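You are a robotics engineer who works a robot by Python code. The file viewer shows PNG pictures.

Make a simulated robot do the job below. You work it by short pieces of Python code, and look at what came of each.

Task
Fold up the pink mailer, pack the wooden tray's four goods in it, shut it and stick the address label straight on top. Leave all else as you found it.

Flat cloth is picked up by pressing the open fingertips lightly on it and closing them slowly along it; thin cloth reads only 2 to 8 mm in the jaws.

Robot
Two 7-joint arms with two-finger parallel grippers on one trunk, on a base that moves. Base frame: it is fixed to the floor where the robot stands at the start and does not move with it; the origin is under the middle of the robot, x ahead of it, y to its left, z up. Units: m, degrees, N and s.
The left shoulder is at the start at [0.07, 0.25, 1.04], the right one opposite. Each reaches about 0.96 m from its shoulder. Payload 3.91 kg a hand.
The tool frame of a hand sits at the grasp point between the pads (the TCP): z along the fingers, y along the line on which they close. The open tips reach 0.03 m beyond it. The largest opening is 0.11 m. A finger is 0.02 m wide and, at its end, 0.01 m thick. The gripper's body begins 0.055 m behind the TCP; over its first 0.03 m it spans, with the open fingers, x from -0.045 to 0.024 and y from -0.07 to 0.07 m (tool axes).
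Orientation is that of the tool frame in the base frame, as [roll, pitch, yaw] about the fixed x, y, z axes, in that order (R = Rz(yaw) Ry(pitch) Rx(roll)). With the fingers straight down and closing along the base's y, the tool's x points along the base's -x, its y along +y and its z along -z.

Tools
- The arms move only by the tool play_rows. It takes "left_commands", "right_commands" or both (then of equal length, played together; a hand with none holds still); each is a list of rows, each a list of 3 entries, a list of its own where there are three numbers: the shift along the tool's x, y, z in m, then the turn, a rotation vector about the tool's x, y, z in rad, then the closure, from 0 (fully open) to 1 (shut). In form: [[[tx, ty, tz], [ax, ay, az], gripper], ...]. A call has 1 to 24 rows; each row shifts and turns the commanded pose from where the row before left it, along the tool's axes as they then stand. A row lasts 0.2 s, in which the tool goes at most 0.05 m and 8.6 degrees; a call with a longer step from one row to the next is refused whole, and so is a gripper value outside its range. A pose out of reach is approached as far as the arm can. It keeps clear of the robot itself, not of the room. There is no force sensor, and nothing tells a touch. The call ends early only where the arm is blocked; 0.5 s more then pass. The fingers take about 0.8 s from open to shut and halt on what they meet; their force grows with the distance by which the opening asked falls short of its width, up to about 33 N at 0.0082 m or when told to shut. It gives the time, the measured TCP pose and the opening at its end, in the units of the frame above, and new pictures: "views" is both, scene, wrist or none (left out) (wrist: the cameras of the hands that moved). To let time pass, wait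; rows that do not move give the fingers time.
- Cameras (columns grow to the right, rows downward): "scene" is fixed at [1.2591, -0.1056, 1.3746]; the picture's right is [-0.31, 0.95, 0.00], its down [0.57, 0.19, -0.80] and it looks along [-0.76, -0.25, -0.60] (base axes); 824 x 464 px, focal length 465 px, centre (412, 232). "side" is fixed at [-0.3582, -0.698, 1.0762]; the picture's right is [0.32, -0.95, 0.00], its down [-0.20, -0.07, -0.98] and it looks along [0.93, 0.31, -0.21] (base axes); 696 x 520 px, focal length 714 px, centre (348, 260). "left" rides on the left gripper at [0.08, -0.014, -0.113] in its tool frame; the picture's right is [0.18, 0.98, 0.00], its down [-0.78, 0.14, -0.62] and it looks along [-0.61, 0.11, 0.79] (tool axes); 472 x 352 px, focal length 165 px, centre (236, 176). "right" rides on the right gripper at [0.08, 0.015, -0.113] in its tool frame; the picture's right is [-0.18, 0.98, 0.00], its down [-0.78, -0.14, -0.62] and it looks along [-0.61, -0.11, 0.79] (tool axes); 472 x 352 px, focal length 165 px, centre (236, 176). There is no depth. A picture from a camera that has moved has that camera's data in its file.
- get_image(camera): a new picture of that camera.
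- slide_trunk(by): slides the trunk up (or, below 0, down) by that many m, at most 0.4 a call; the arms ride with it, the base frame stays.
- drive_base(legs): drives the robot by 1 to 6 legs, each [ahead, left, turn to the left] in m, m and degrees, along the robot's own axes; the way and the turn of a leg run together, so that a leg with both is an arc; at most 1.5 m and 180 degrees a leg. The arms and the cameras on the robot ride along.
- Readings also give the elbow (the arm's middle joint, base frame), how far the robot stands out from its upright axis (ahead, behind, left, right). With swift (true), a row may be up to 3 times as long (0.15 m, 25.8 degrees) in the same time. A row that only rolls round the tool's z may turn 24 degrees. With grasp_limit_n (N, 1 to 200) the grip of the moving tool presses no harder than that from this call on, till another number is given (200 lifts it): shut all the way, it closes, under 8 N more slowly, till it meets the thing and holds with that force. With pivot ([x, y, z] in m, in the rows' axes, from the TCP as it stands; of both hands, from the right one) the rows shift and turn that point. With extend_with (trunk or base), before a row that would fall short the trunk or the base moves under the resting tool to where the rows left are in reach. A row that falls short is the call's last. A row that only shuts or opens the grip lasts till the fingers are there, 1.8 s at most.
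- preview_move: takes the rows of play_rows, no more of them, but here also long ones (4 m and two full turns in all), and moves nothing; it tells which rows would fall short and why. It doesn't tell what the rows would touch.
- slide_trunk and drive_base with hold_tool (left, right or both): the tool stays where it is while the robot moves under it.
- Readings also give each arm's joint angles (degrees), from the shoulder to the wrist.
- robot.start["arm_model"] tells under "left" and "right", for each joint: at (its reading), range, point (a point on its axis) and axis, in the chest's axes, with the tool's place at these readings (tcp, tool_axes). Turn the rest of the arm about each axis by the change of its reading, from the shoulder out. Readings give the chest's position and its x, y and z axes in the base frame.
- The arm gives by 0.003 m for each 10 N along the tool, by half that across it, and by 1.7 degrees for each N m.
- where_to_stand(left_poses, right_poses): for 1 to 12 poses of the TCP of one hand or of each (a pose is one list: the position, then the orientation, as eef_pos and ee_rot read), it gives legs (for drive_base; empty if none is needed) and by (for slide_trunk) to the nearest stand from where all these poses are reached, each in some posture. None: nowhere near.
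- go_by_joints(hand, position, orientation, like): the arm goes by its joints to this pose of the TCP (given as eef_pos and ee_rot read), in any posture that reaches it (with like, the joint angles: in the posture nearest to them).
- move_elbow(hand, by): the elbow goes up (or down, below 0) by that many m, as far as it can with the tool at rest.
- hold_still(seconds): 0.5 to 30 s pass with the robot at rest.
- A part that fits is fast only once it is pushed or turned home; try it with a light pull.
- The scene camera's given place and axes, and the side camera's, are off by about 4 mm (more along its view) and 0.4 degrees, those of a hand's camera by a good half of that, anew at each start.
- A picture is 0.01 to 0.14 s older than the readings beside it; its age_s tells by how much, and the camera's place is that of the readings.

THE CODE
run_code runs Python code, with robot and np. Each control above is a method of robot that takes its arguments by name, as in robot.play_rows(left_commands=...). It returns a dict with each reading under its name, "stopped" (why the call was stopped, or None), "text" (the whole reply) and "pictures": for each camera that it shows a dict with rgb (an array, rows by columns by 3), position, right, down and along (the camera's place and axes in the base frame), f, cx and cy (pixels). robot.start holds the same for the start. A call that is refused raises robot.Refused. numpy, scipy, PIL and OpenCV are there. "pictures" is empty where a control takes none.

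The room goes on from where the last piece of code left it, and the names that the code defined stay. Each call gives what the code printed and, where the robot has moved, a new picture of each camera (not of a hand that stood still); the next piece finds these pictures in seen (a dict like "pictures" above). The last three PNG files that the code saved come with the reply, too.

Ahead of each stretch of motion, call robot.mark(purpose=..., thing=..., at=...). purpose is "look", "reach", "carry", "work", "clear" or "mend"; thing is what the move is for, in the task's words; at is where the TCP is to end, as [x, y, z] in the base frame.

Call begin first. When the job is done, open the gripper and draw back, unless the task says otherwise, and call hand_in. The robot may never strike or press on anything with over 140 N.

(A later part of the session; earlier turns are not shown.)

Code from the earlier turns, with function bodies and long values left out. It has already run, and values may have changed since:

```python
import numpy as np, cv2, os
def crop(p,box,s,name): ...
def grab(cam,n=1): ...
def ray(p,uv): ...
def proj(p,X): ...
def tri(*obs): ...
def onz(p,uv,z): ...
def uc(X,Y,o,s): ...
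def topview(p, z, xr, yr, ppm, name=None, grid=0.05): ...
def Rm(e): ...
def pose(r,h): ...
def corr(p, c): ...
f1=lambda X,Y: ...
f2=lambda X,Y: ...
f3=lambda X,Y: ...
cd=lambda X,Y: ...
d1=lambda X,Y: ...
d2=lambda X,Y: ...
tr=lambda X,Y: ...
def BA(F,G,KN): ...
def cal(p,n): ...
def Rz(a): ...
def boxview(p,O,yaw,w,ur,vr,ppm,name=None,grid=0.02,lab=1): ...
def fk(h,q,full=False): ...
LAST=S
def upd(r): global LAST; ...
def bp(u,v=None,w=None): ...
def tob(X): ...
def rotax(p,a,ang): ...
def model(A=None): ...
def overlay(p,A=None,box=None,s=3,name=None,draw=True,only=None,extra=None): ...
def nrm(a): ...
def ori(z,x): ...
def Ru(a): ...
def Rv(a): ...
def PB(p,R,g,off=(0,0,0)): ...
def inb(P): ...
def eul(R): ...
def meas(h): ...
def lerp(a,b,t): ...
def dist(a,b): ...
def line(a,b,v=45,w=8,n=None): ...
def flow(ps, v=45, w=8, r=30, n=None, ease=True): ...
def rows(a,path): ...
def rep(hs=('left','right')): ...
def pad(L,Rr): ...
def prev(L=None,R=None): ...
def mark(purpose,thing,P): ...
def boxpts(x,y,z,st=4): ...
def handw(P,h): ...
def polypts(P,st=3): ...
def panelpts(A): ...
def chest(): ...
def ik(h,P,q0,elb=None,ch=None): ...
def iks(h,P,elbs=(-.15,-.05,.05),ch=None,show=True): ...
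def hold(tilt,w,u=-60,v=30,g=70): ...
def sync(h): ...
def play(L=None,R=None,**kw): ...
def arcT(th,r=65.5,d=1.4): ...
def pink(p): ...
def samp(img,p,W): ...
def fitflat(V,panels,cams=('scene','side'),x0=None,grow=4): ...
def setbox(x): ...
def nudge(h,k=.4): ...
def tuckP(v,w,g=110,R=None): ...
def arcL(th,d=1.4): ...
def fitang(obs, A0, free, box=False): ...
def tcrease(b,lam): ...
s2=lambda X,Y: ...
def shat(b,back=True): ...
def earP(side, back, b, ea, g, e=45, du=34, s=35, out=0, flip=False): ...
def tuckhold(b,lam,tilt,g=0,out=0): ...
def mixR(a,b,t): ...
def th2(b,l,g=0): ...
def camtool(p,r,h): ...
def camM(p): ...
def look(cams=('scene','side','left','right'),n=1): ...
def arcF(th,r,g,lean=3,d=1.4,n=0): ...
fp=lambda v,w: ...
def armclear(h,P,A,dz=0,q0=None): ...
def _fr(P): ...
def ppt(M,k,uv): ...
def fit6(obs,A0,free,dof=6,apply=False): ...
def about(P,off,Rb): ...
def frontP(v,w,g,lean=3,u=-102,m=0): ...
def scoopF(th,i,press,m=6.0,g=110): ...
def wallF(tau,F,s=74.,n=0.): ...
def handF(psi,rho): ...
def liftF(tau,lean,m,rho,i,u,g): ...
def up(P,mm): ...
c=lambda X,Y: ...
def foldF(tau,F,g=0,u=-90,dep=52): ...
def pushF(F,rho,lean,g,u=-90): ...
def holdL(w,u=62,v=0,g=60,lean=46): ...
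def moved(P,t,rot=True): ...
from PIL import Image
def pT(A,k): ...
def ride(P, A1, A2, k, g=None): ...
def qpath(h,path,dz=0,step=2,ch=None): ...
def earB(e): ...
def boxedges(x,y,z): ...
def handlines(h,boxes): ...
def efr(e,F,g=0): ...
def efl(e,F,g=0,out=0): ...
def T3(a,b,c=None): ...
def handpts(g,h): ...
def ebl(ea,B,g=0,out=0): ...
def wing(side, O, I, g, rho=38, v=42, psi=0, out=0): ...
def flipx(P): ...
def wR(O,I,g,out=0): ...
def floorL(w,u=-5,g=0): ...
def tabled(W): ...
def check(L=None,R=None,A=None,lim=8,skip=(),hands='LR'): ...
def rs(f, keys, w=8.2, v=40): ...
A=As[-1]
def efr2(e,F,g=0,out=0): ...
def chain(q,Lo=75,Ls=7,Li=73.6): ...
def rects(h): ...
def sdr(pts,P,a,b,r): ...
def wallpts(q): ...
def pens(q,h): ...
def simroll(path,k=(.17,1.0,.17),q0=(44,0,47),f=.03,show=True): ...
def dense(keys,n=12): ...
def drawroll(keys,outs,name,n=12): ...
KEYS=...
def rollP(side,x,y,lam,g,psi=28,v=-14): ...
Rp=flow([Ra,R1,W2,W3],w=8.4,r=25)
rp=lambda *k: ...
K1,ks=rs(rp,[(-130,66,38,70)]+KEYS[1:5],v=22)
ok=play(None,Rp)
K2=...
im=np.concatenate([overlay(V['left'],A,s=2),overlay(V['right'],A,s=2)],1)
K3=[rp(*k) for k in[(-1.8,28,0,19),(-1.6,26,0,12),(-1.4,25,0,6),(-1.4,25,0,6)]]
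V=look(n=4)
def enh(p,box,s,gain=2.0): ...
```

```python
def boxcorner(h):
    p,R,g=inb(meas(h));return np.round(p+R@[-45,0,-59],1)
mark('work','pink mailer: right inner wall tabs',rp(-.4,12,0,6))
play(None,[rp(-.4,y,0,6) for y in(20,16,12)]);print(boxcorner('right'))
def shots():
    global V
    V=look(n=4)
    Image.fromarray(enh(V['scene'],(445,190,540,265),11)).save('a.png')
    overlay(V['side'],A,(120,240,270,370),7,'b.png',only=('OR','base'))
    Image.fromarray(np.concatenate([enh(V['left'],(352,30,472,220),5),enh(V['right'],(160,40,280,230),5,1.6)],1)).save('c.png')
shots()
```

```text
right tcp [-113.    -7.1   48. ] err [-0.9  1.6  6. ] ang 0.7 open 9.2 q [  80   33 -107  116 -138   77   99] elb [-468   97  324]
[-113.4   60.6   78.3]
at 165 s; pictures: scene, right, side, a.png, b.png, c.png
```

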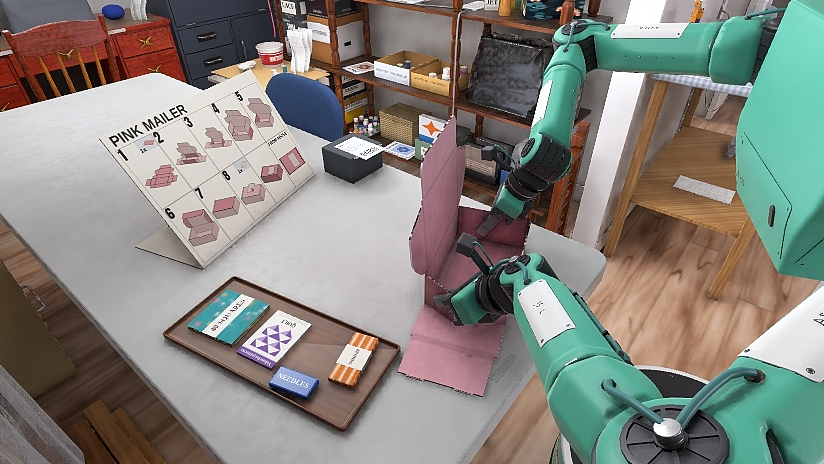

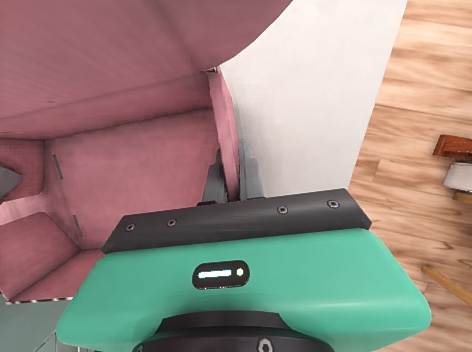

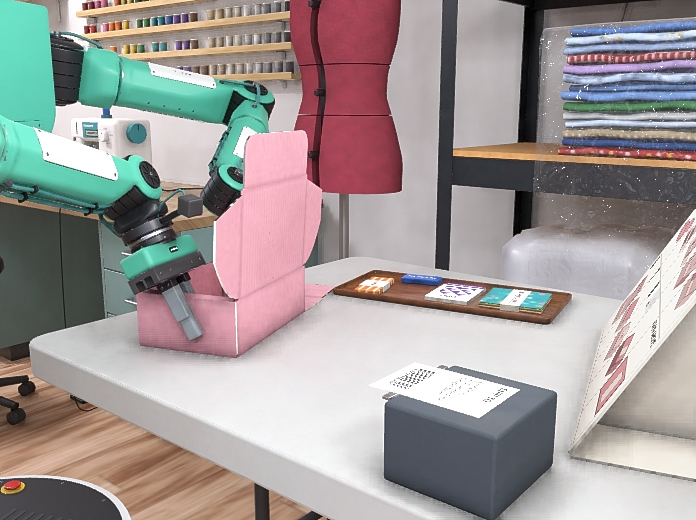

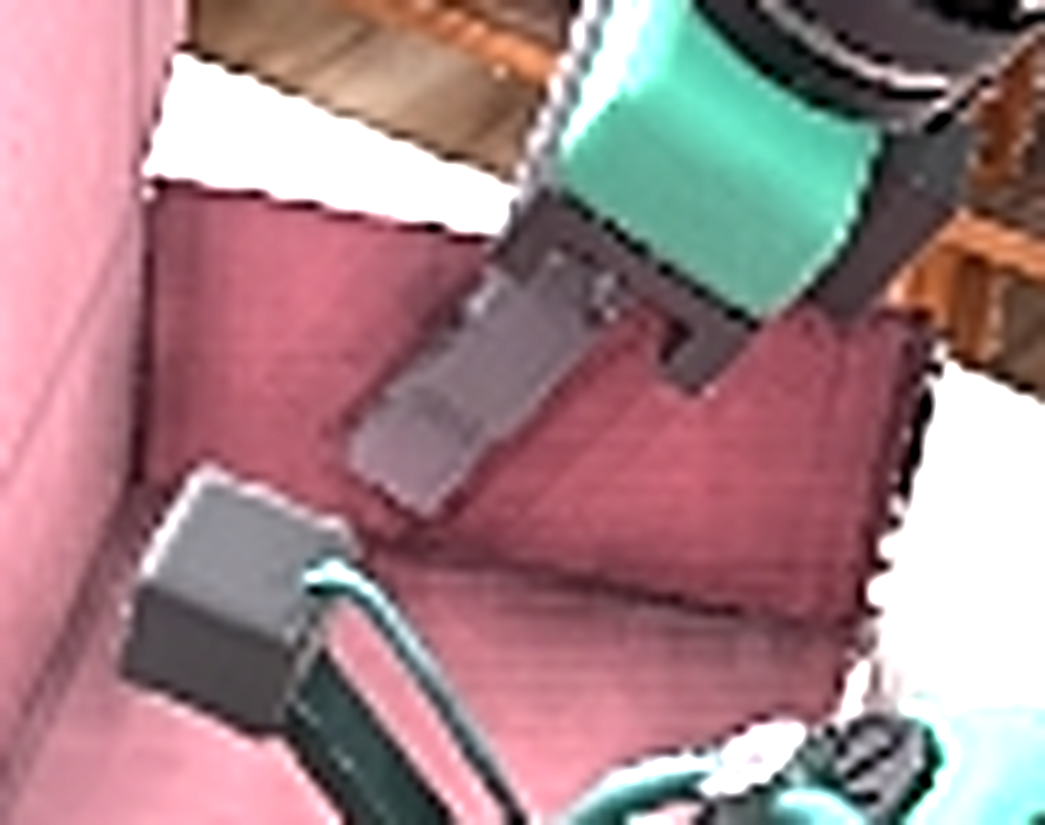

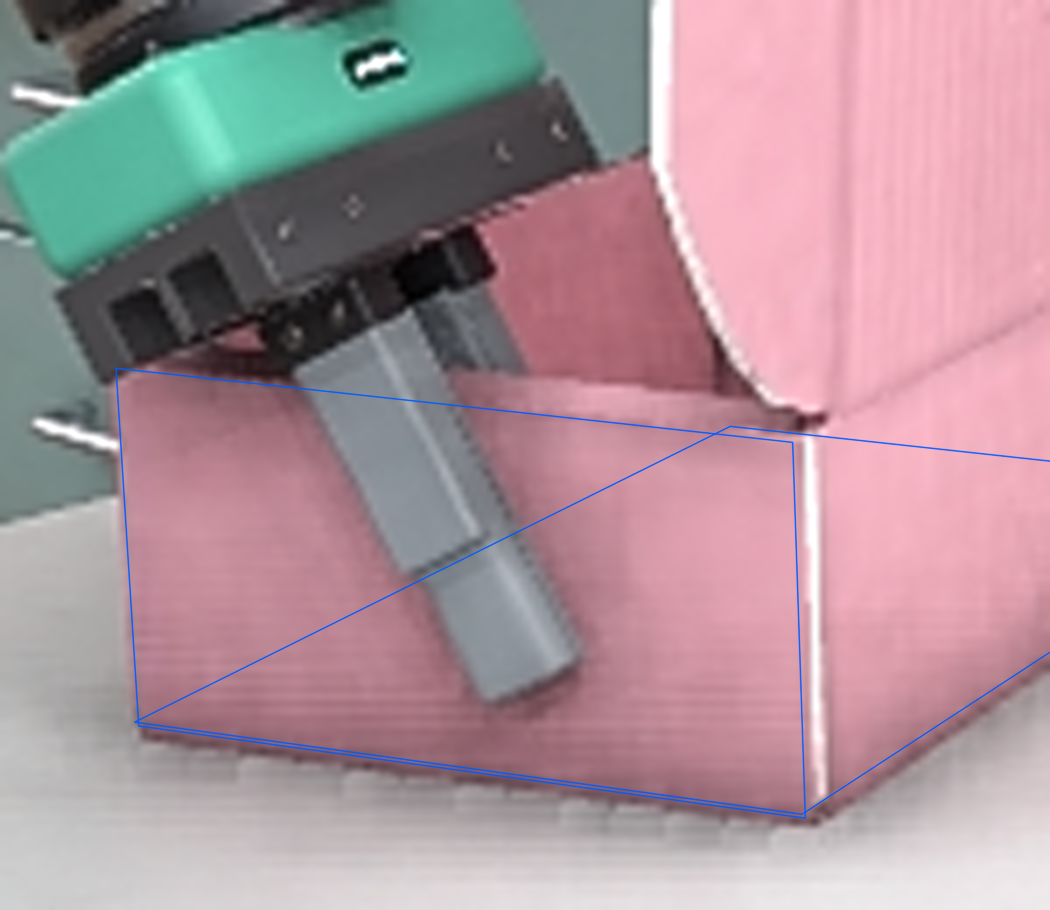

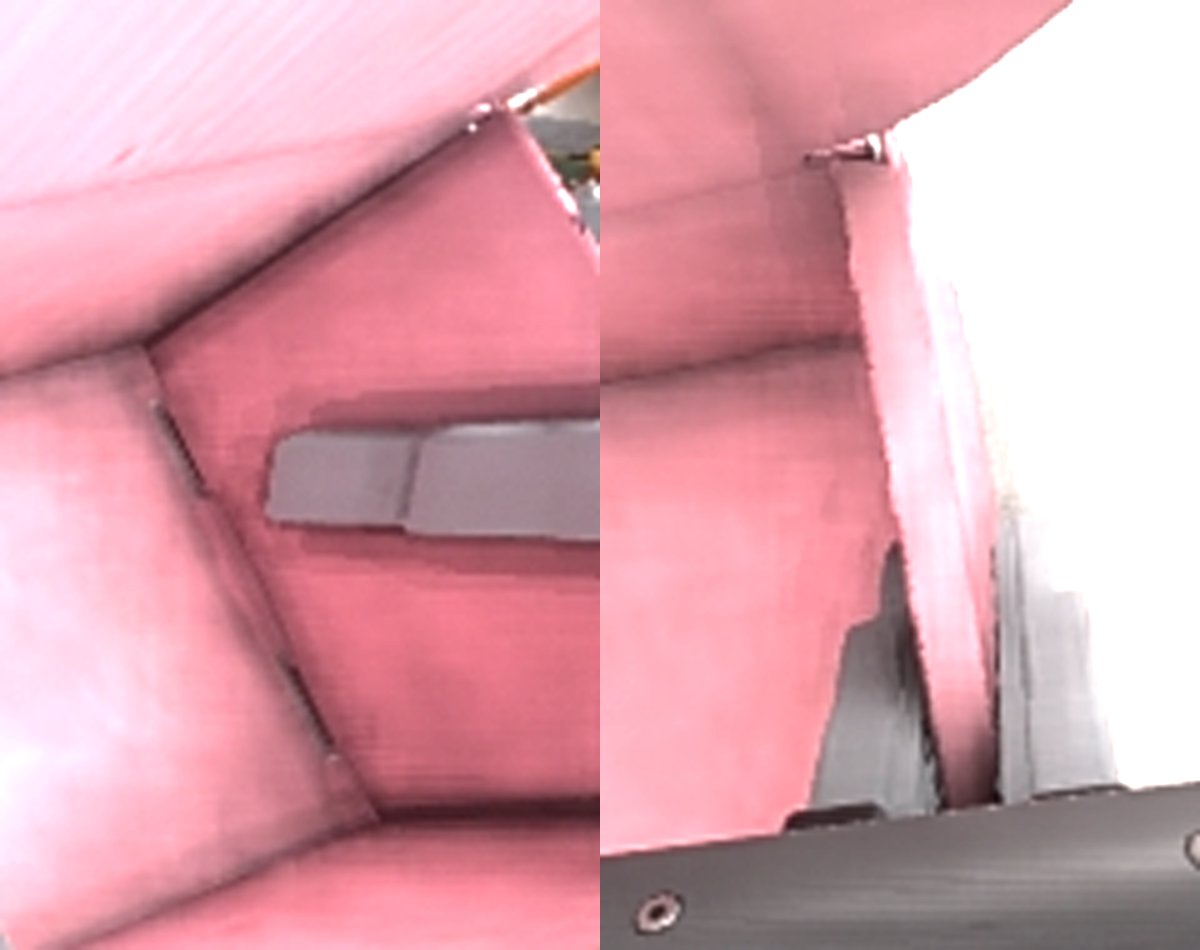

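```python
play(None,[rp(-.6,y,0,6) for y in(8.5,5)]);print(boxcorner('right'))
shots()
```

```text
right tcp [-113.1   -7.7   45.3] err [-0.8  1.  10.3] ang 0.1 open 9.1 q [  80   33 -107  116 -137   76   98] elb [-469   96  321]
[-113.1   59.7   76.3]
at 166 s; pictures: scene, side, a.png, b.png, c.png
```

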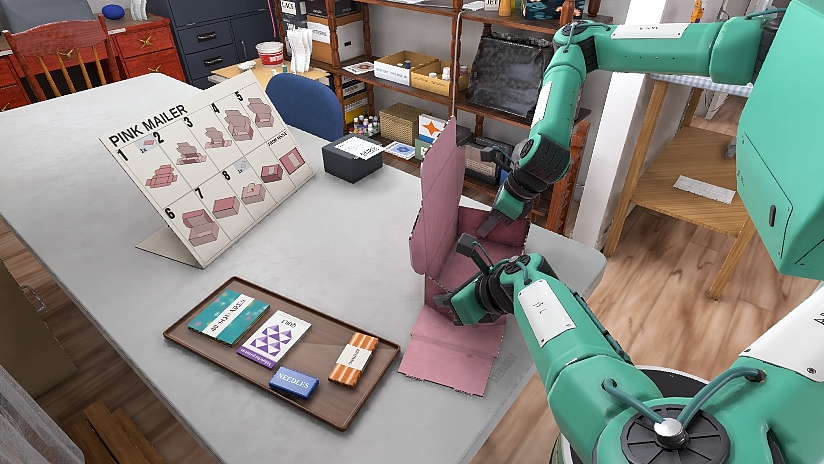

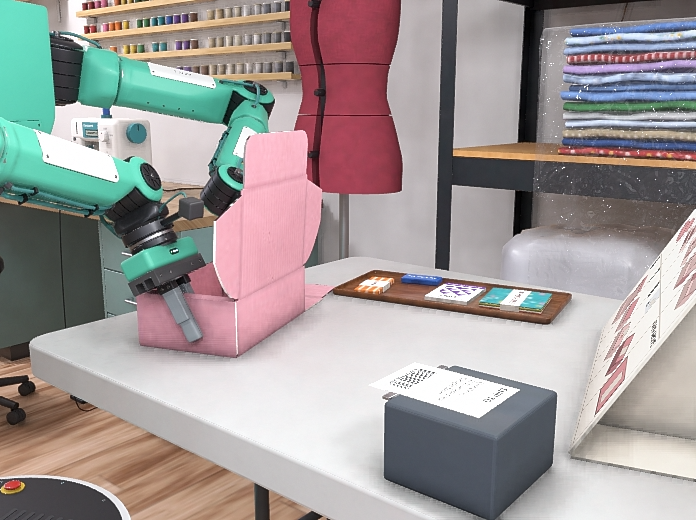

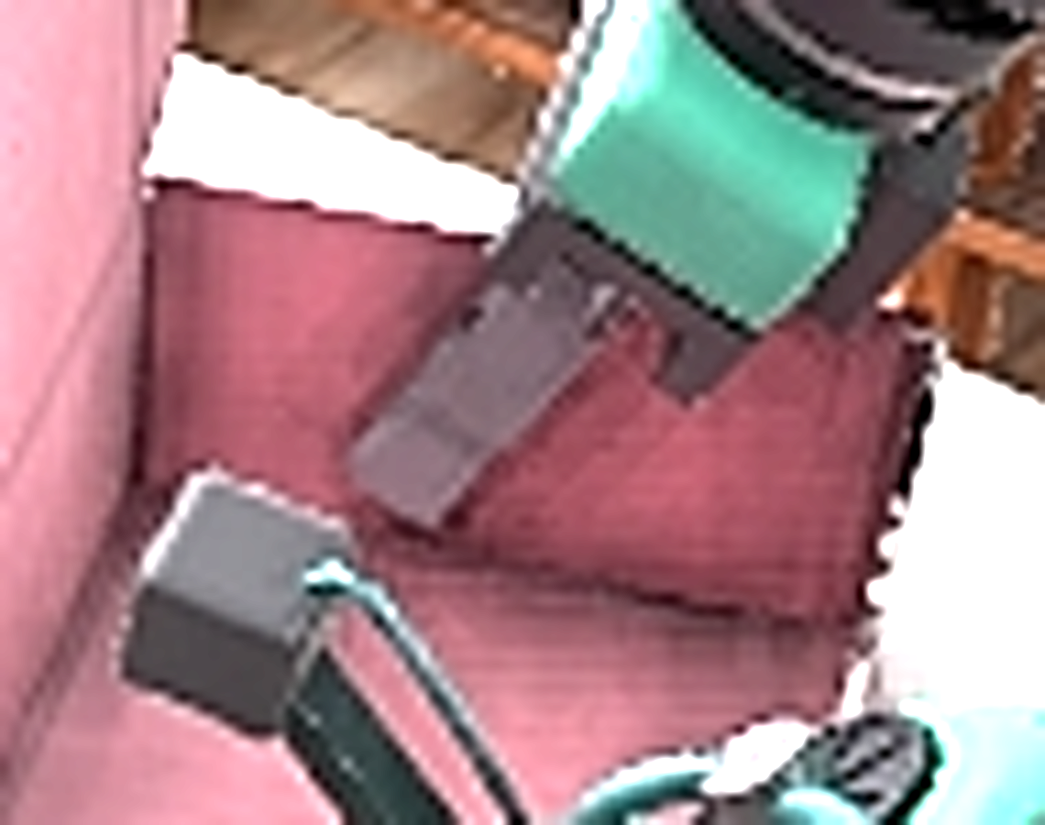

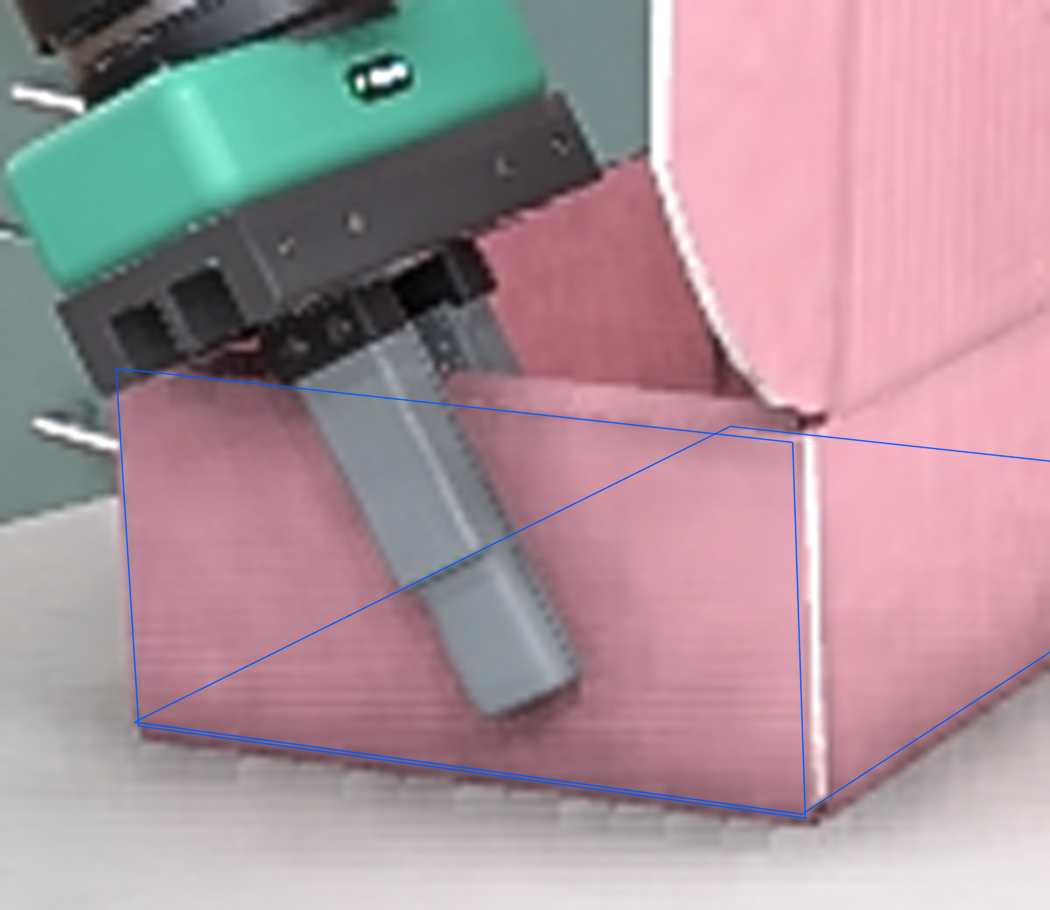

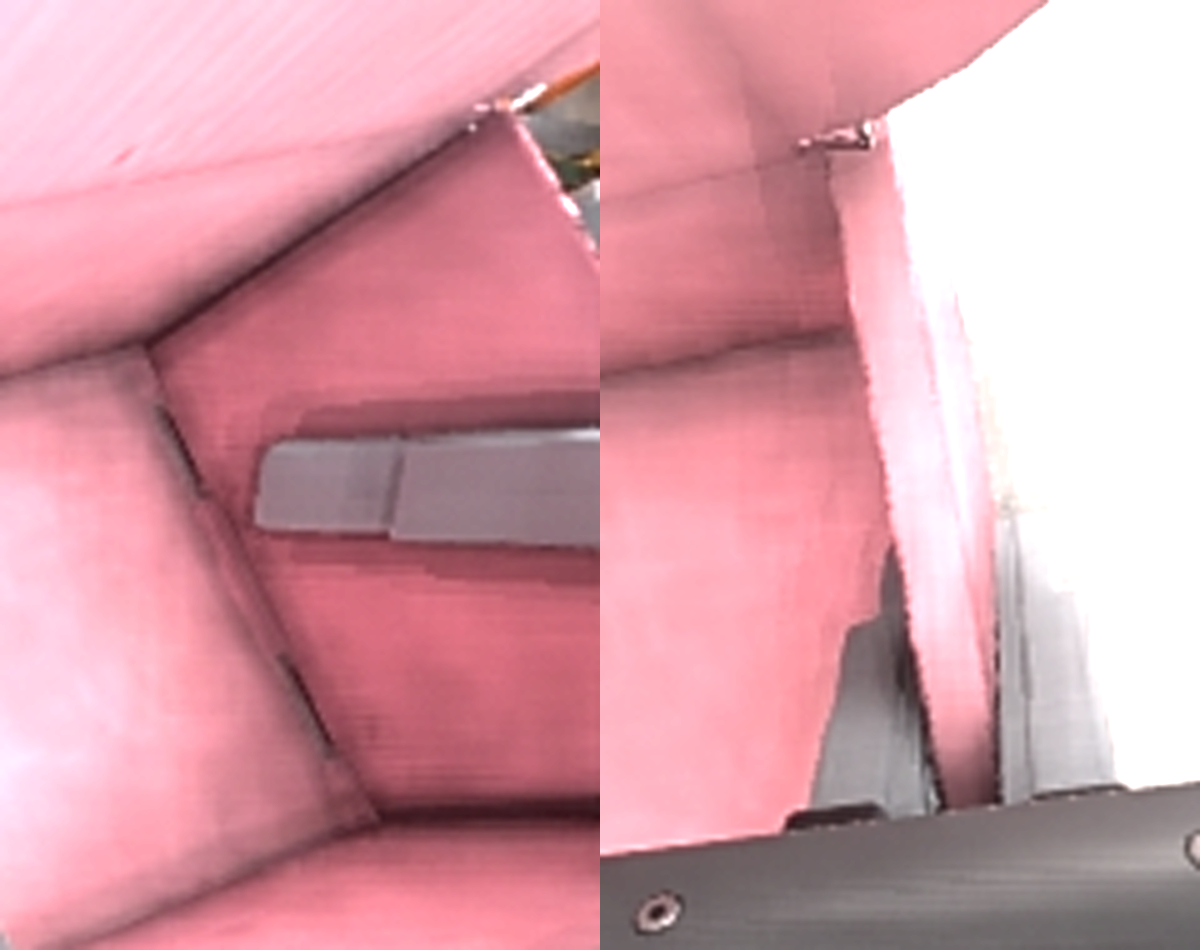

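```python
mark('clear','pink mailer: right inner wall',rp(-5,24,0,26))
play(None,[rp(-.8,14,0,6),rp(-2,17,0,14),rp(-5,24,0,26)]);rep()
shots()
```

```text
right tcp [-108.4   -7.1   54. ] err [0.1 1.7 0. ] ang 0.1 open 26.3 q [  81   32 -107  117 -136   77   99] elb [-466   94  327]
left tcp [138.  -21.6  53.6] err [ 0.9 -0.2  3.1] ang 1.0 open 2.4 q [  77   50 -110  119   12  -44 -100] elb [516 240 316]
right tcp [-108.4   -7.1   54. ] err [0.1 1.7 0. ] ang 0.1 open 26.3 q [  81   32 -107  117 -136   77   99] elb [-466   94  327]
at 167 s; pictures: scene, right, side, a.png, b.png, c.png
```

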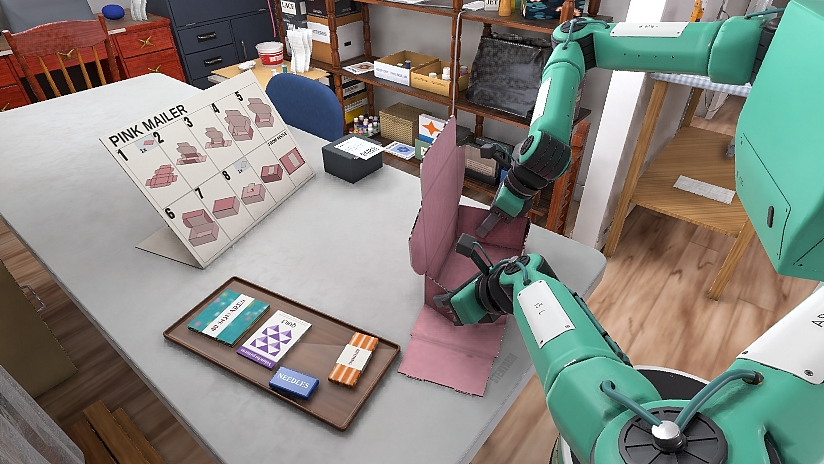

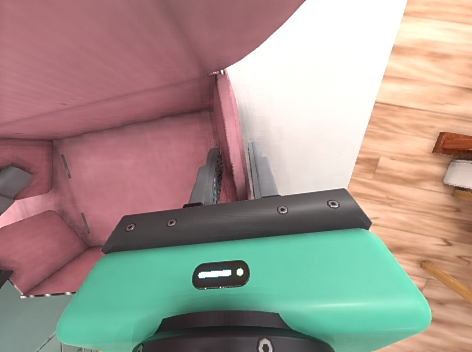

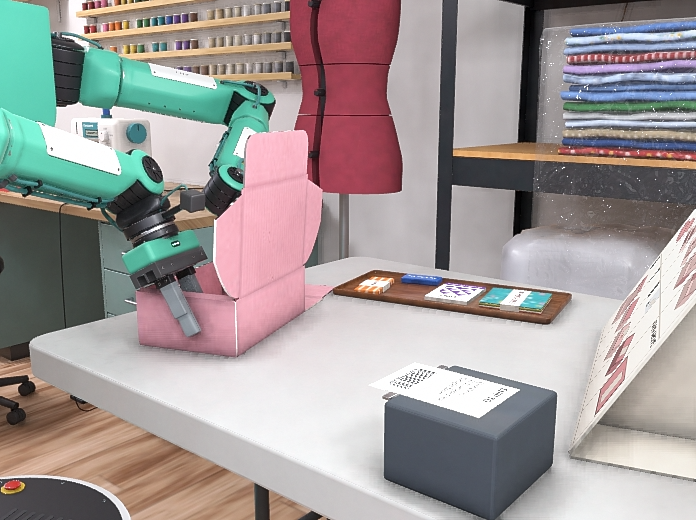

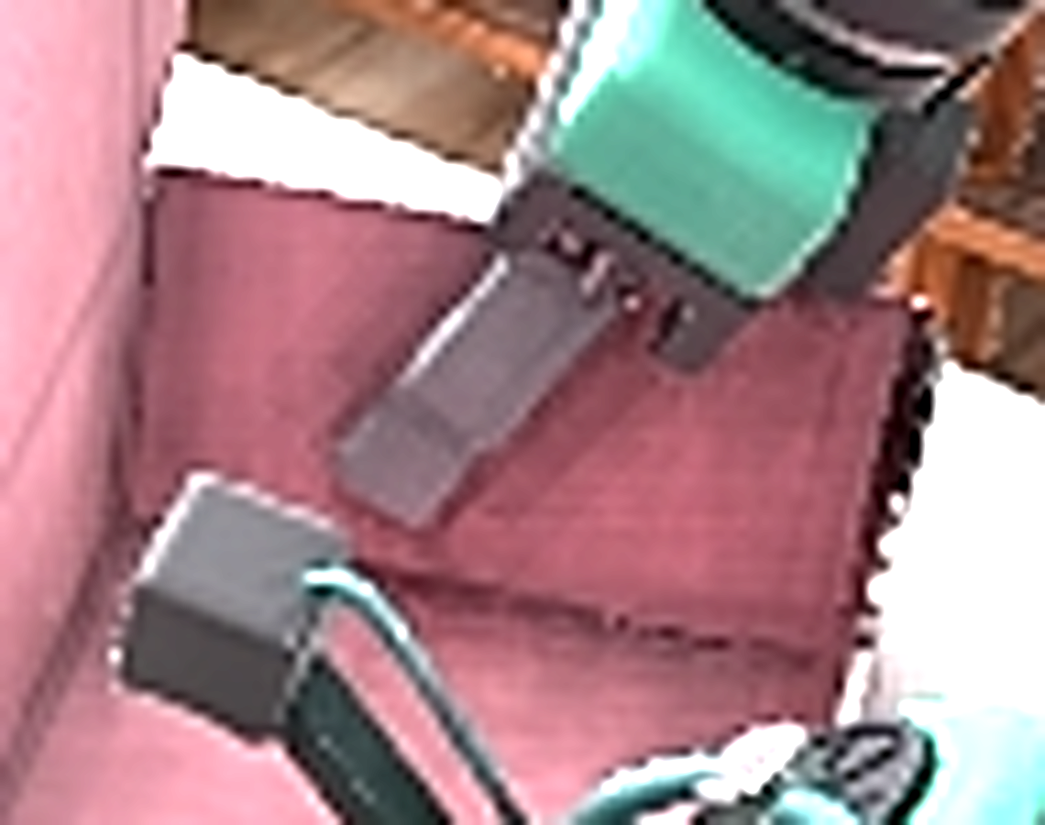

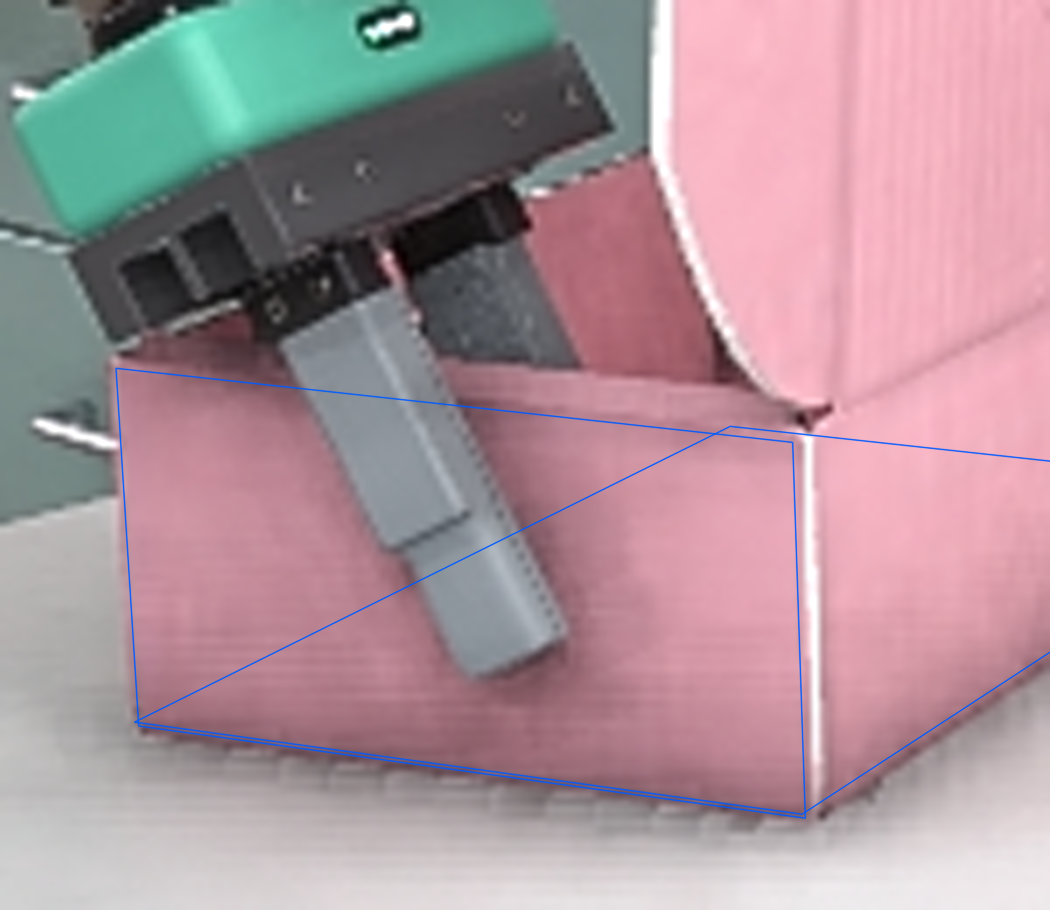

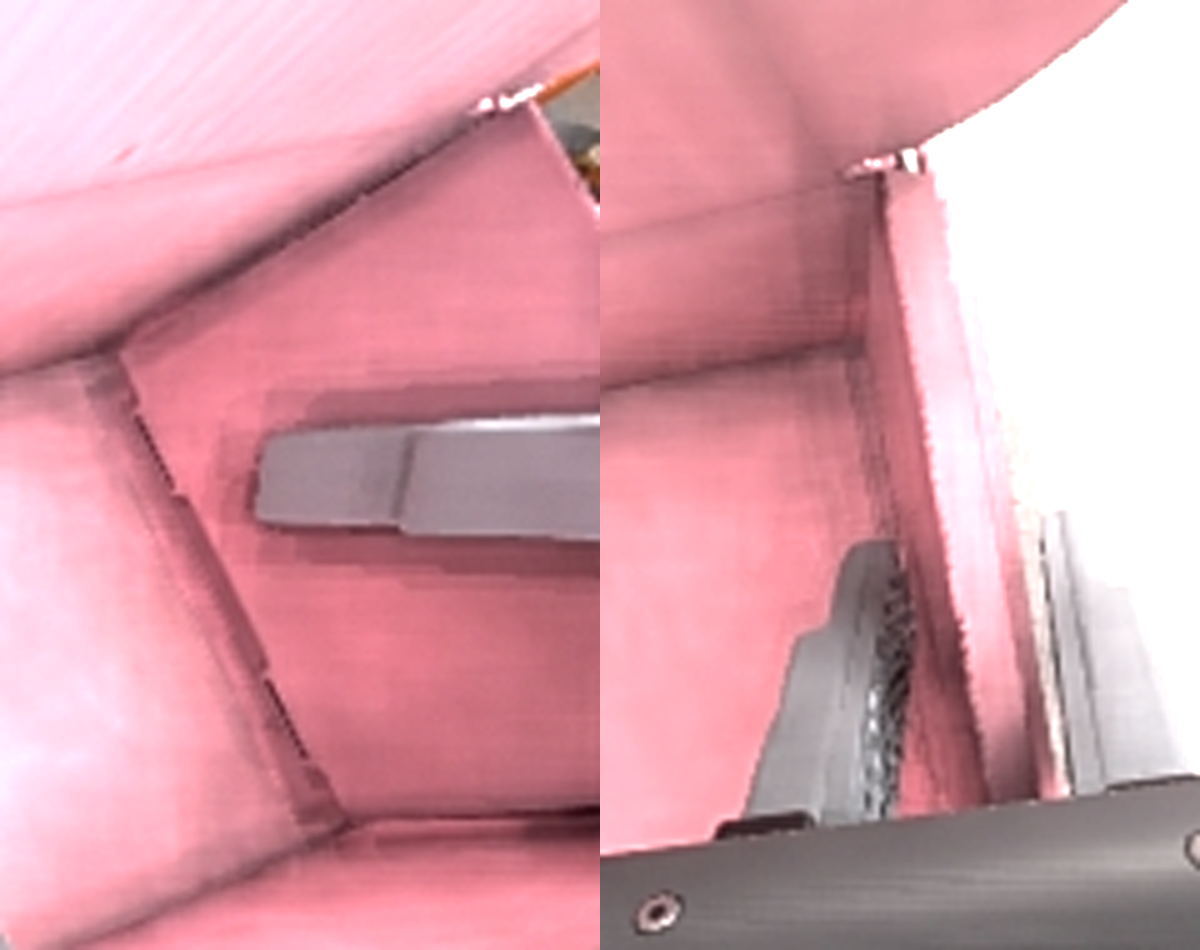

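```python
Vc=V
mark('work','pink mailer: right inner wall tabs',rp(-.6,5,0,0))
play(None,[rp(-2.5,22,0,19),rp(-1,17,0,13),rp(-.8,11,0,13),rp(-.8,7,0,13)]);print(boxcorner('right'))
V1=look(n=4)
play(None,[rp(-.8,7,0,0)]);print(boxcorner('right'))
V2=look(n=4)
play(None,[rp(-.8,2,0,0),rp(-.8,-2,0,0)]);print(boxcorner('right'))
V3=look(n=4)
Image.fromarray(np.concatenate([enh(v['left'],(368,90,440,205),6,2.2) for v in(Vc,V1,V2,V3)],1)).save('c.png')
Image.fromarray(np.concatenate([enh(v['side'],(185,280,245,365),7,1) for v in(Vc,V1,V2,V3)],1)).save('b.png')
```

```text
right tcp [-111.7   -7.2   42.2] err [-0.9  1.6  5.2] ang 1.4 open 13.3 q [  80   32 -107  116 -136   76   98] elb [-466   96  321]
[-111.6   59.5   74.8]
right tcp [-111.    -7.7   42.5] err [1.5 1.1 5.5] ang 1.5 open 8.7 q [  80   33 -107  116 -136   76   98] elb [-470   97  323]
[-111.4   59.    75.1]
right tcp [-110.8   -7.7   42.5] err [ 1.7  1.1 14.5] ang 1.3 open 8.6 q [  80   33 -107  115 -136   76   98] elb [-471   94  321]
[-111.1   59.1   75. ]
at 170 s; pictures: scene, right, side, c.png, b.png
```

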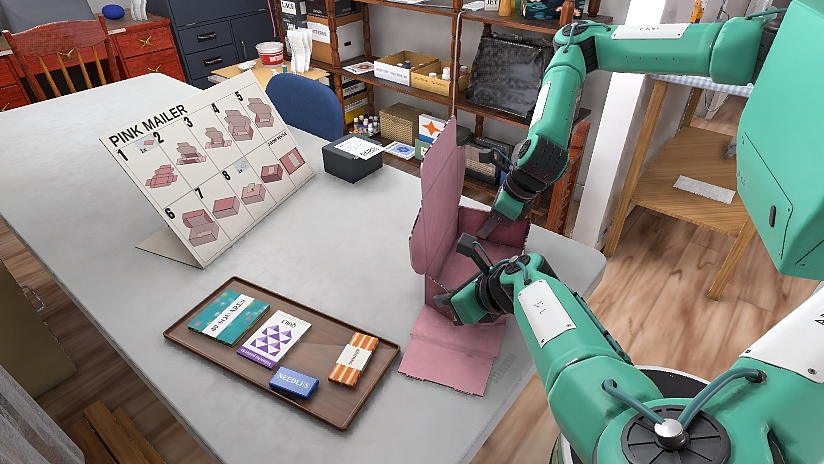

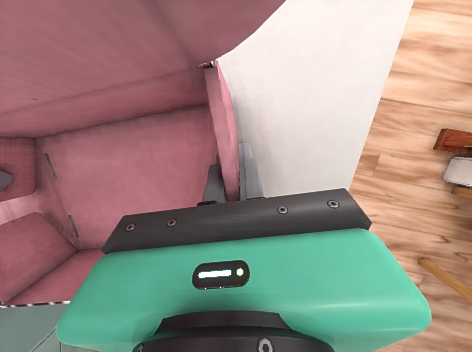

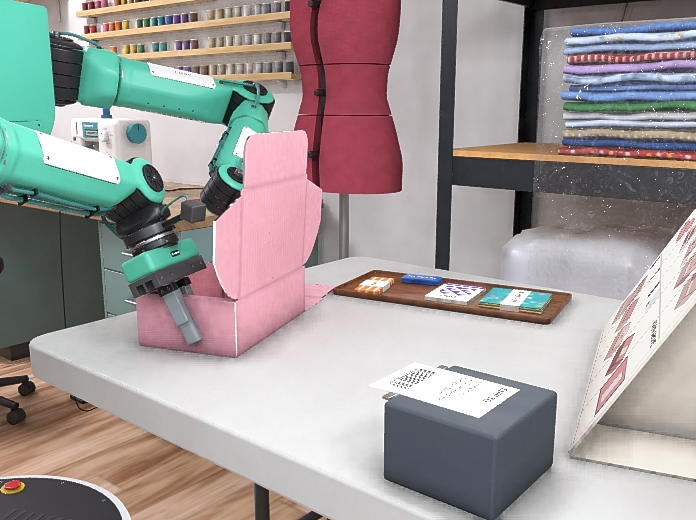

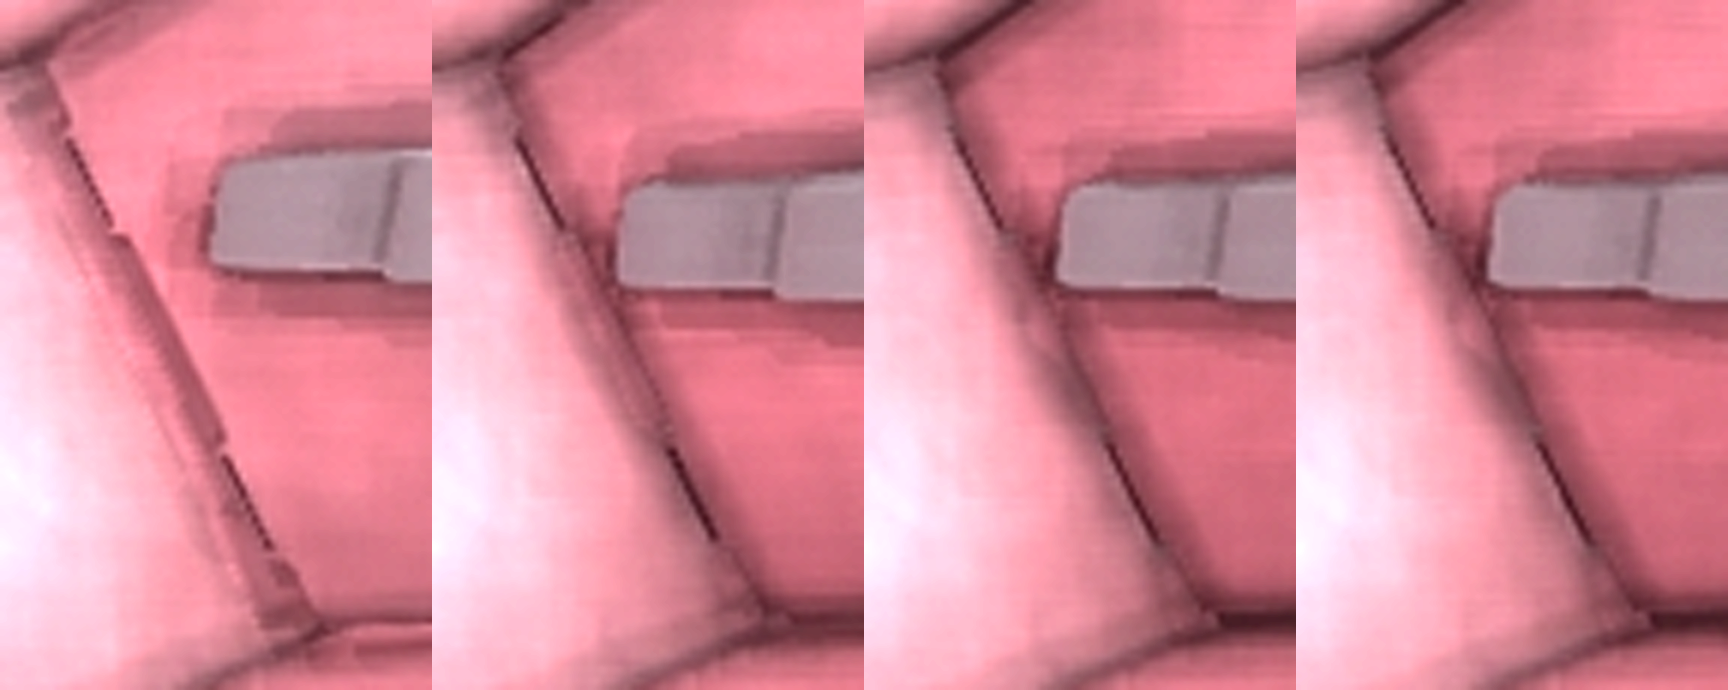

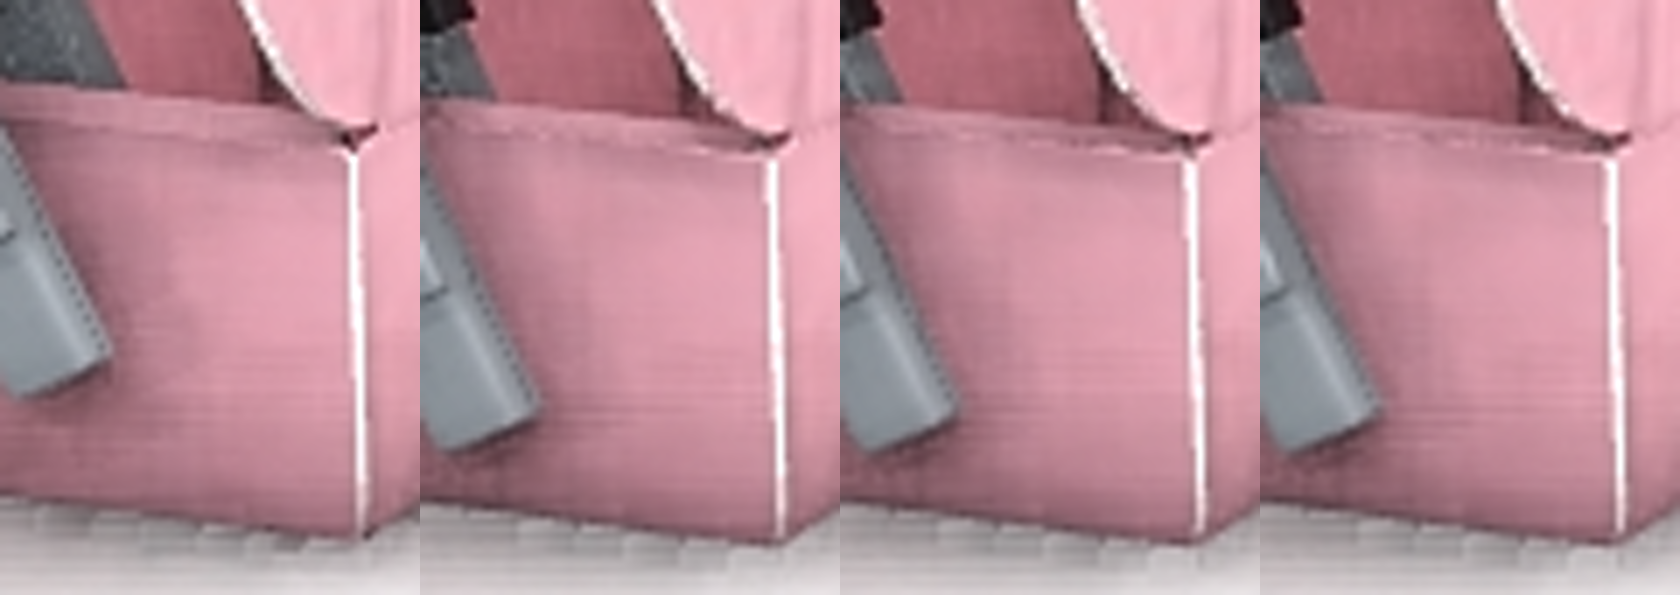

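```python
mark('clear','pink mailer: right inner wall',rp(-5,24,0,26))
play(None,[rp(-.4,6,0,0),rp(-.4,11,0,0),rp(-2,12,0,14),rp(-5,22,0,24)]);rep()
V4=look(n=4)
Image.fromarray(np.concatenate([enh(v['left'],(368,90,440,205),6,2.2) for v in(Vc,V3,V4)],1)).save('c.png')
Image.fromarray(np.concatenate([enh(v['side'],(185,280,245,365),7,1) for v in(Vc,V3,V4)],1)).save('b.png')
Image.fromarray(np.concatenate([enh(v['right'],(160,40,280,230),5,1.6) for v in(Vc,V4)],1)).save('a.png')
```

```text
right tcp [-109.2   -8.4   53.3] err [0.3 0.3 1.3] ang 0.0 open 24.2 q [  81   32 -107  117 -136   77   99] elb [-469   94  328]
left tcp [137.8 -21.6  53.8] err [ 0.7 -0.2  3.3] ang 0.9 open 2.4 q [  76   50 -110  119   12  -44 -100] elb [516 241 318]
right tcp [-109.2   -8.4   53.3] err [0.3 0.3 1.3] ang 0.0 open 24.2 q [  81   32 -107  117 -136   77   99] elb [-469   94  328]
at 172 s; pictures: scene, right, side, c.png, b.png, a.png
```

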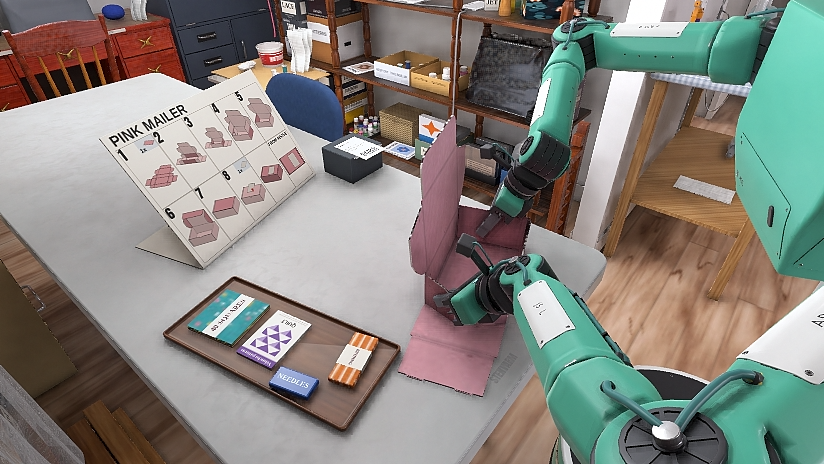

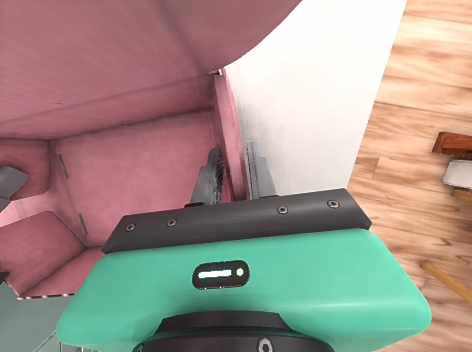

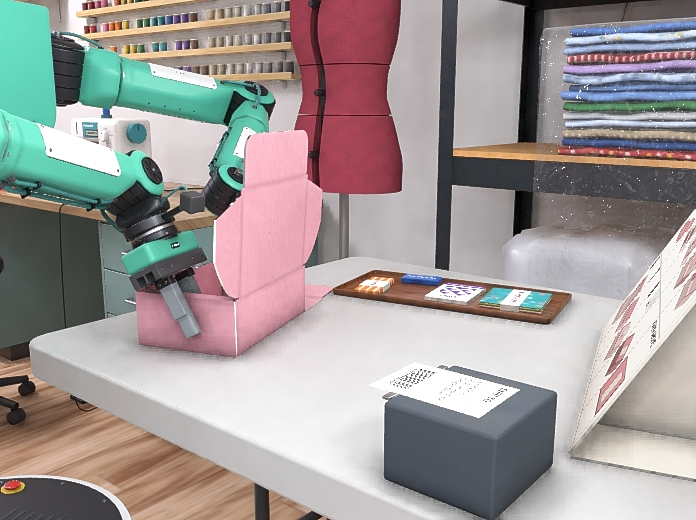

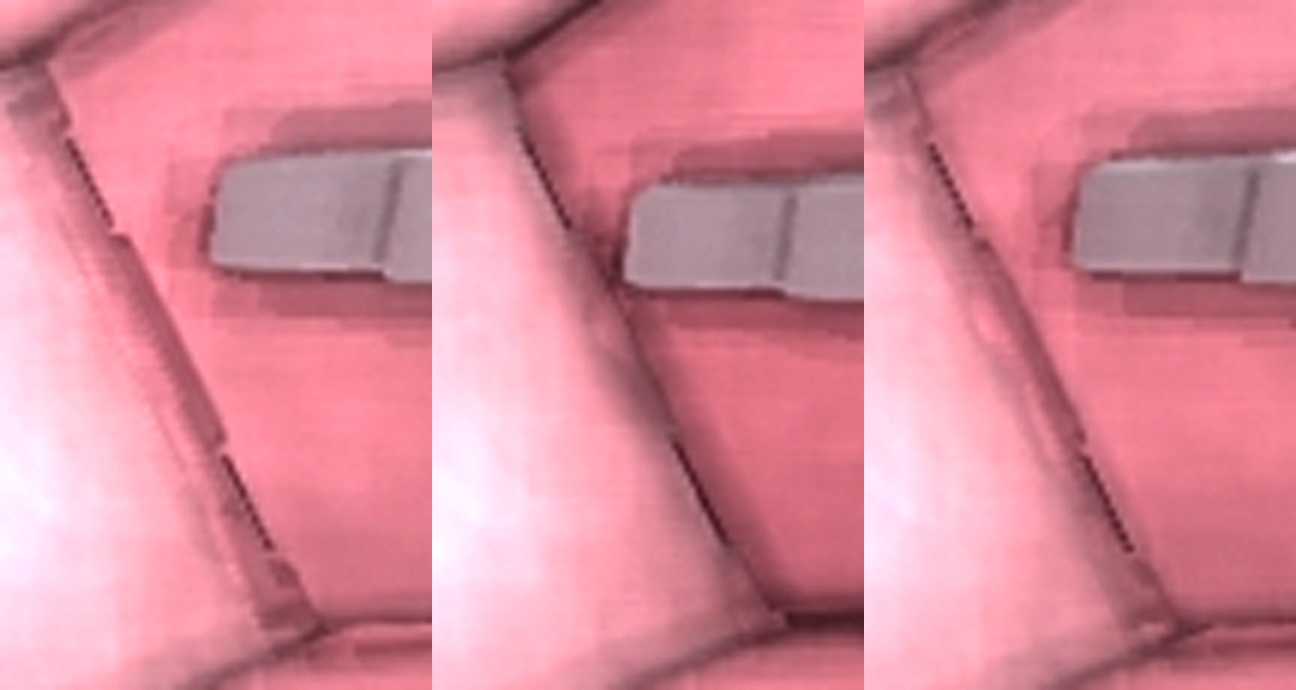

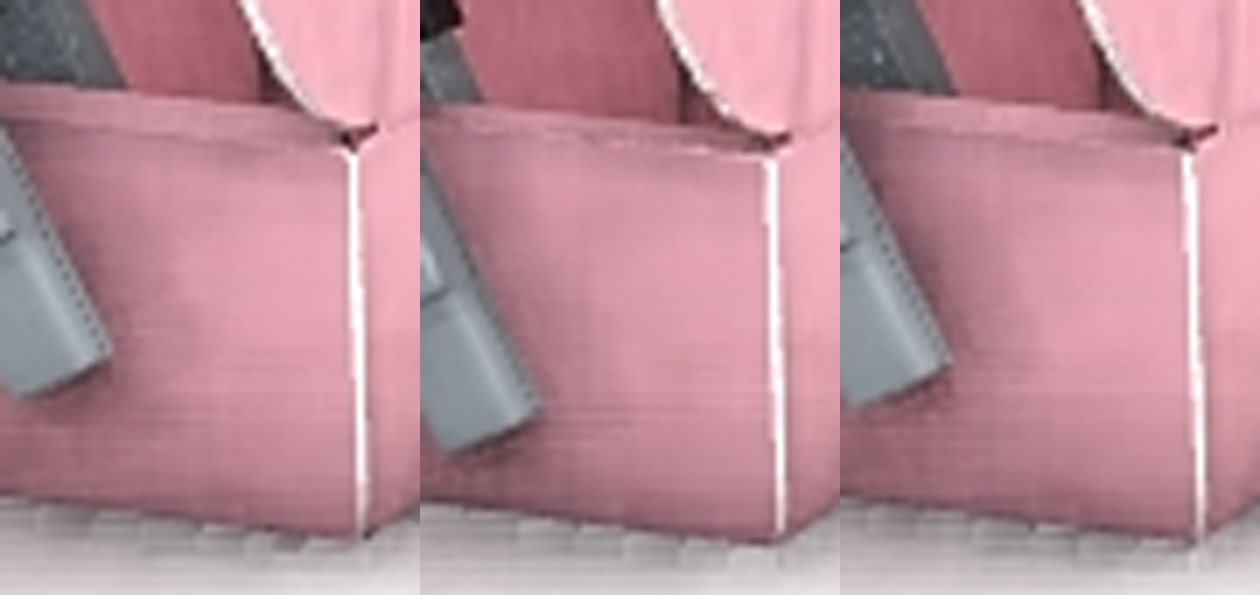

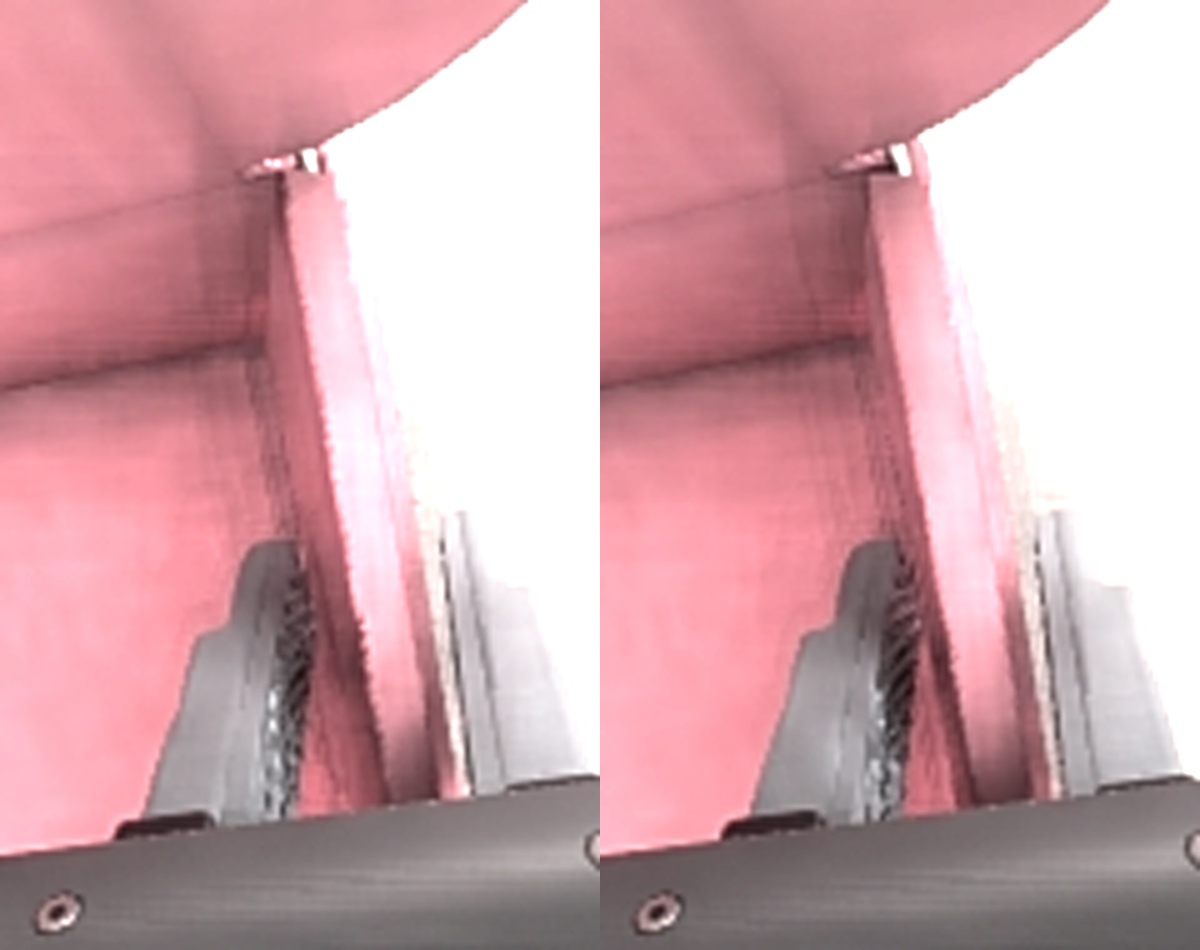

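```python
Image.fromarray(np.concatenate([enh(v['right'],(195,50,235,100),11,1.35) for v in(V1,V2,V3,V4)],1)).save('a.png')
def ov(v,cam,box,s,gain,ex):
    p=dict(v[cam]);p['rgb']=np.clip(p['rgb']*gain,0,255).astype(np.uint8);return overlay(p,None,box,s,draw=False,extra=ex)
ex=[[bp(-108.5,-55,0),bp(-108.5,-24,0)],[bp(-108.5,55,0),bp(-108.5,24,0)],[bp(-108.5,-10,0),bp(-108.5,10,0)],[bp(-108.5,-72,0),bp(-108.5,-62,0)]]
Image.fromarray(np.concatenate([enh(v['left'],(372,95,402,140),14,2.3) for v in(V1,V2,V3,V4)],1)).save('c.png')
Image.fromarray(np.concatenate([enh(v['scene'],(470,225,530,255),14,2.3) for v in(V1,V3,V4)],0)).save('b.png')
```

```text
at 172 s; pictures: a.png, c.png, b.png
```

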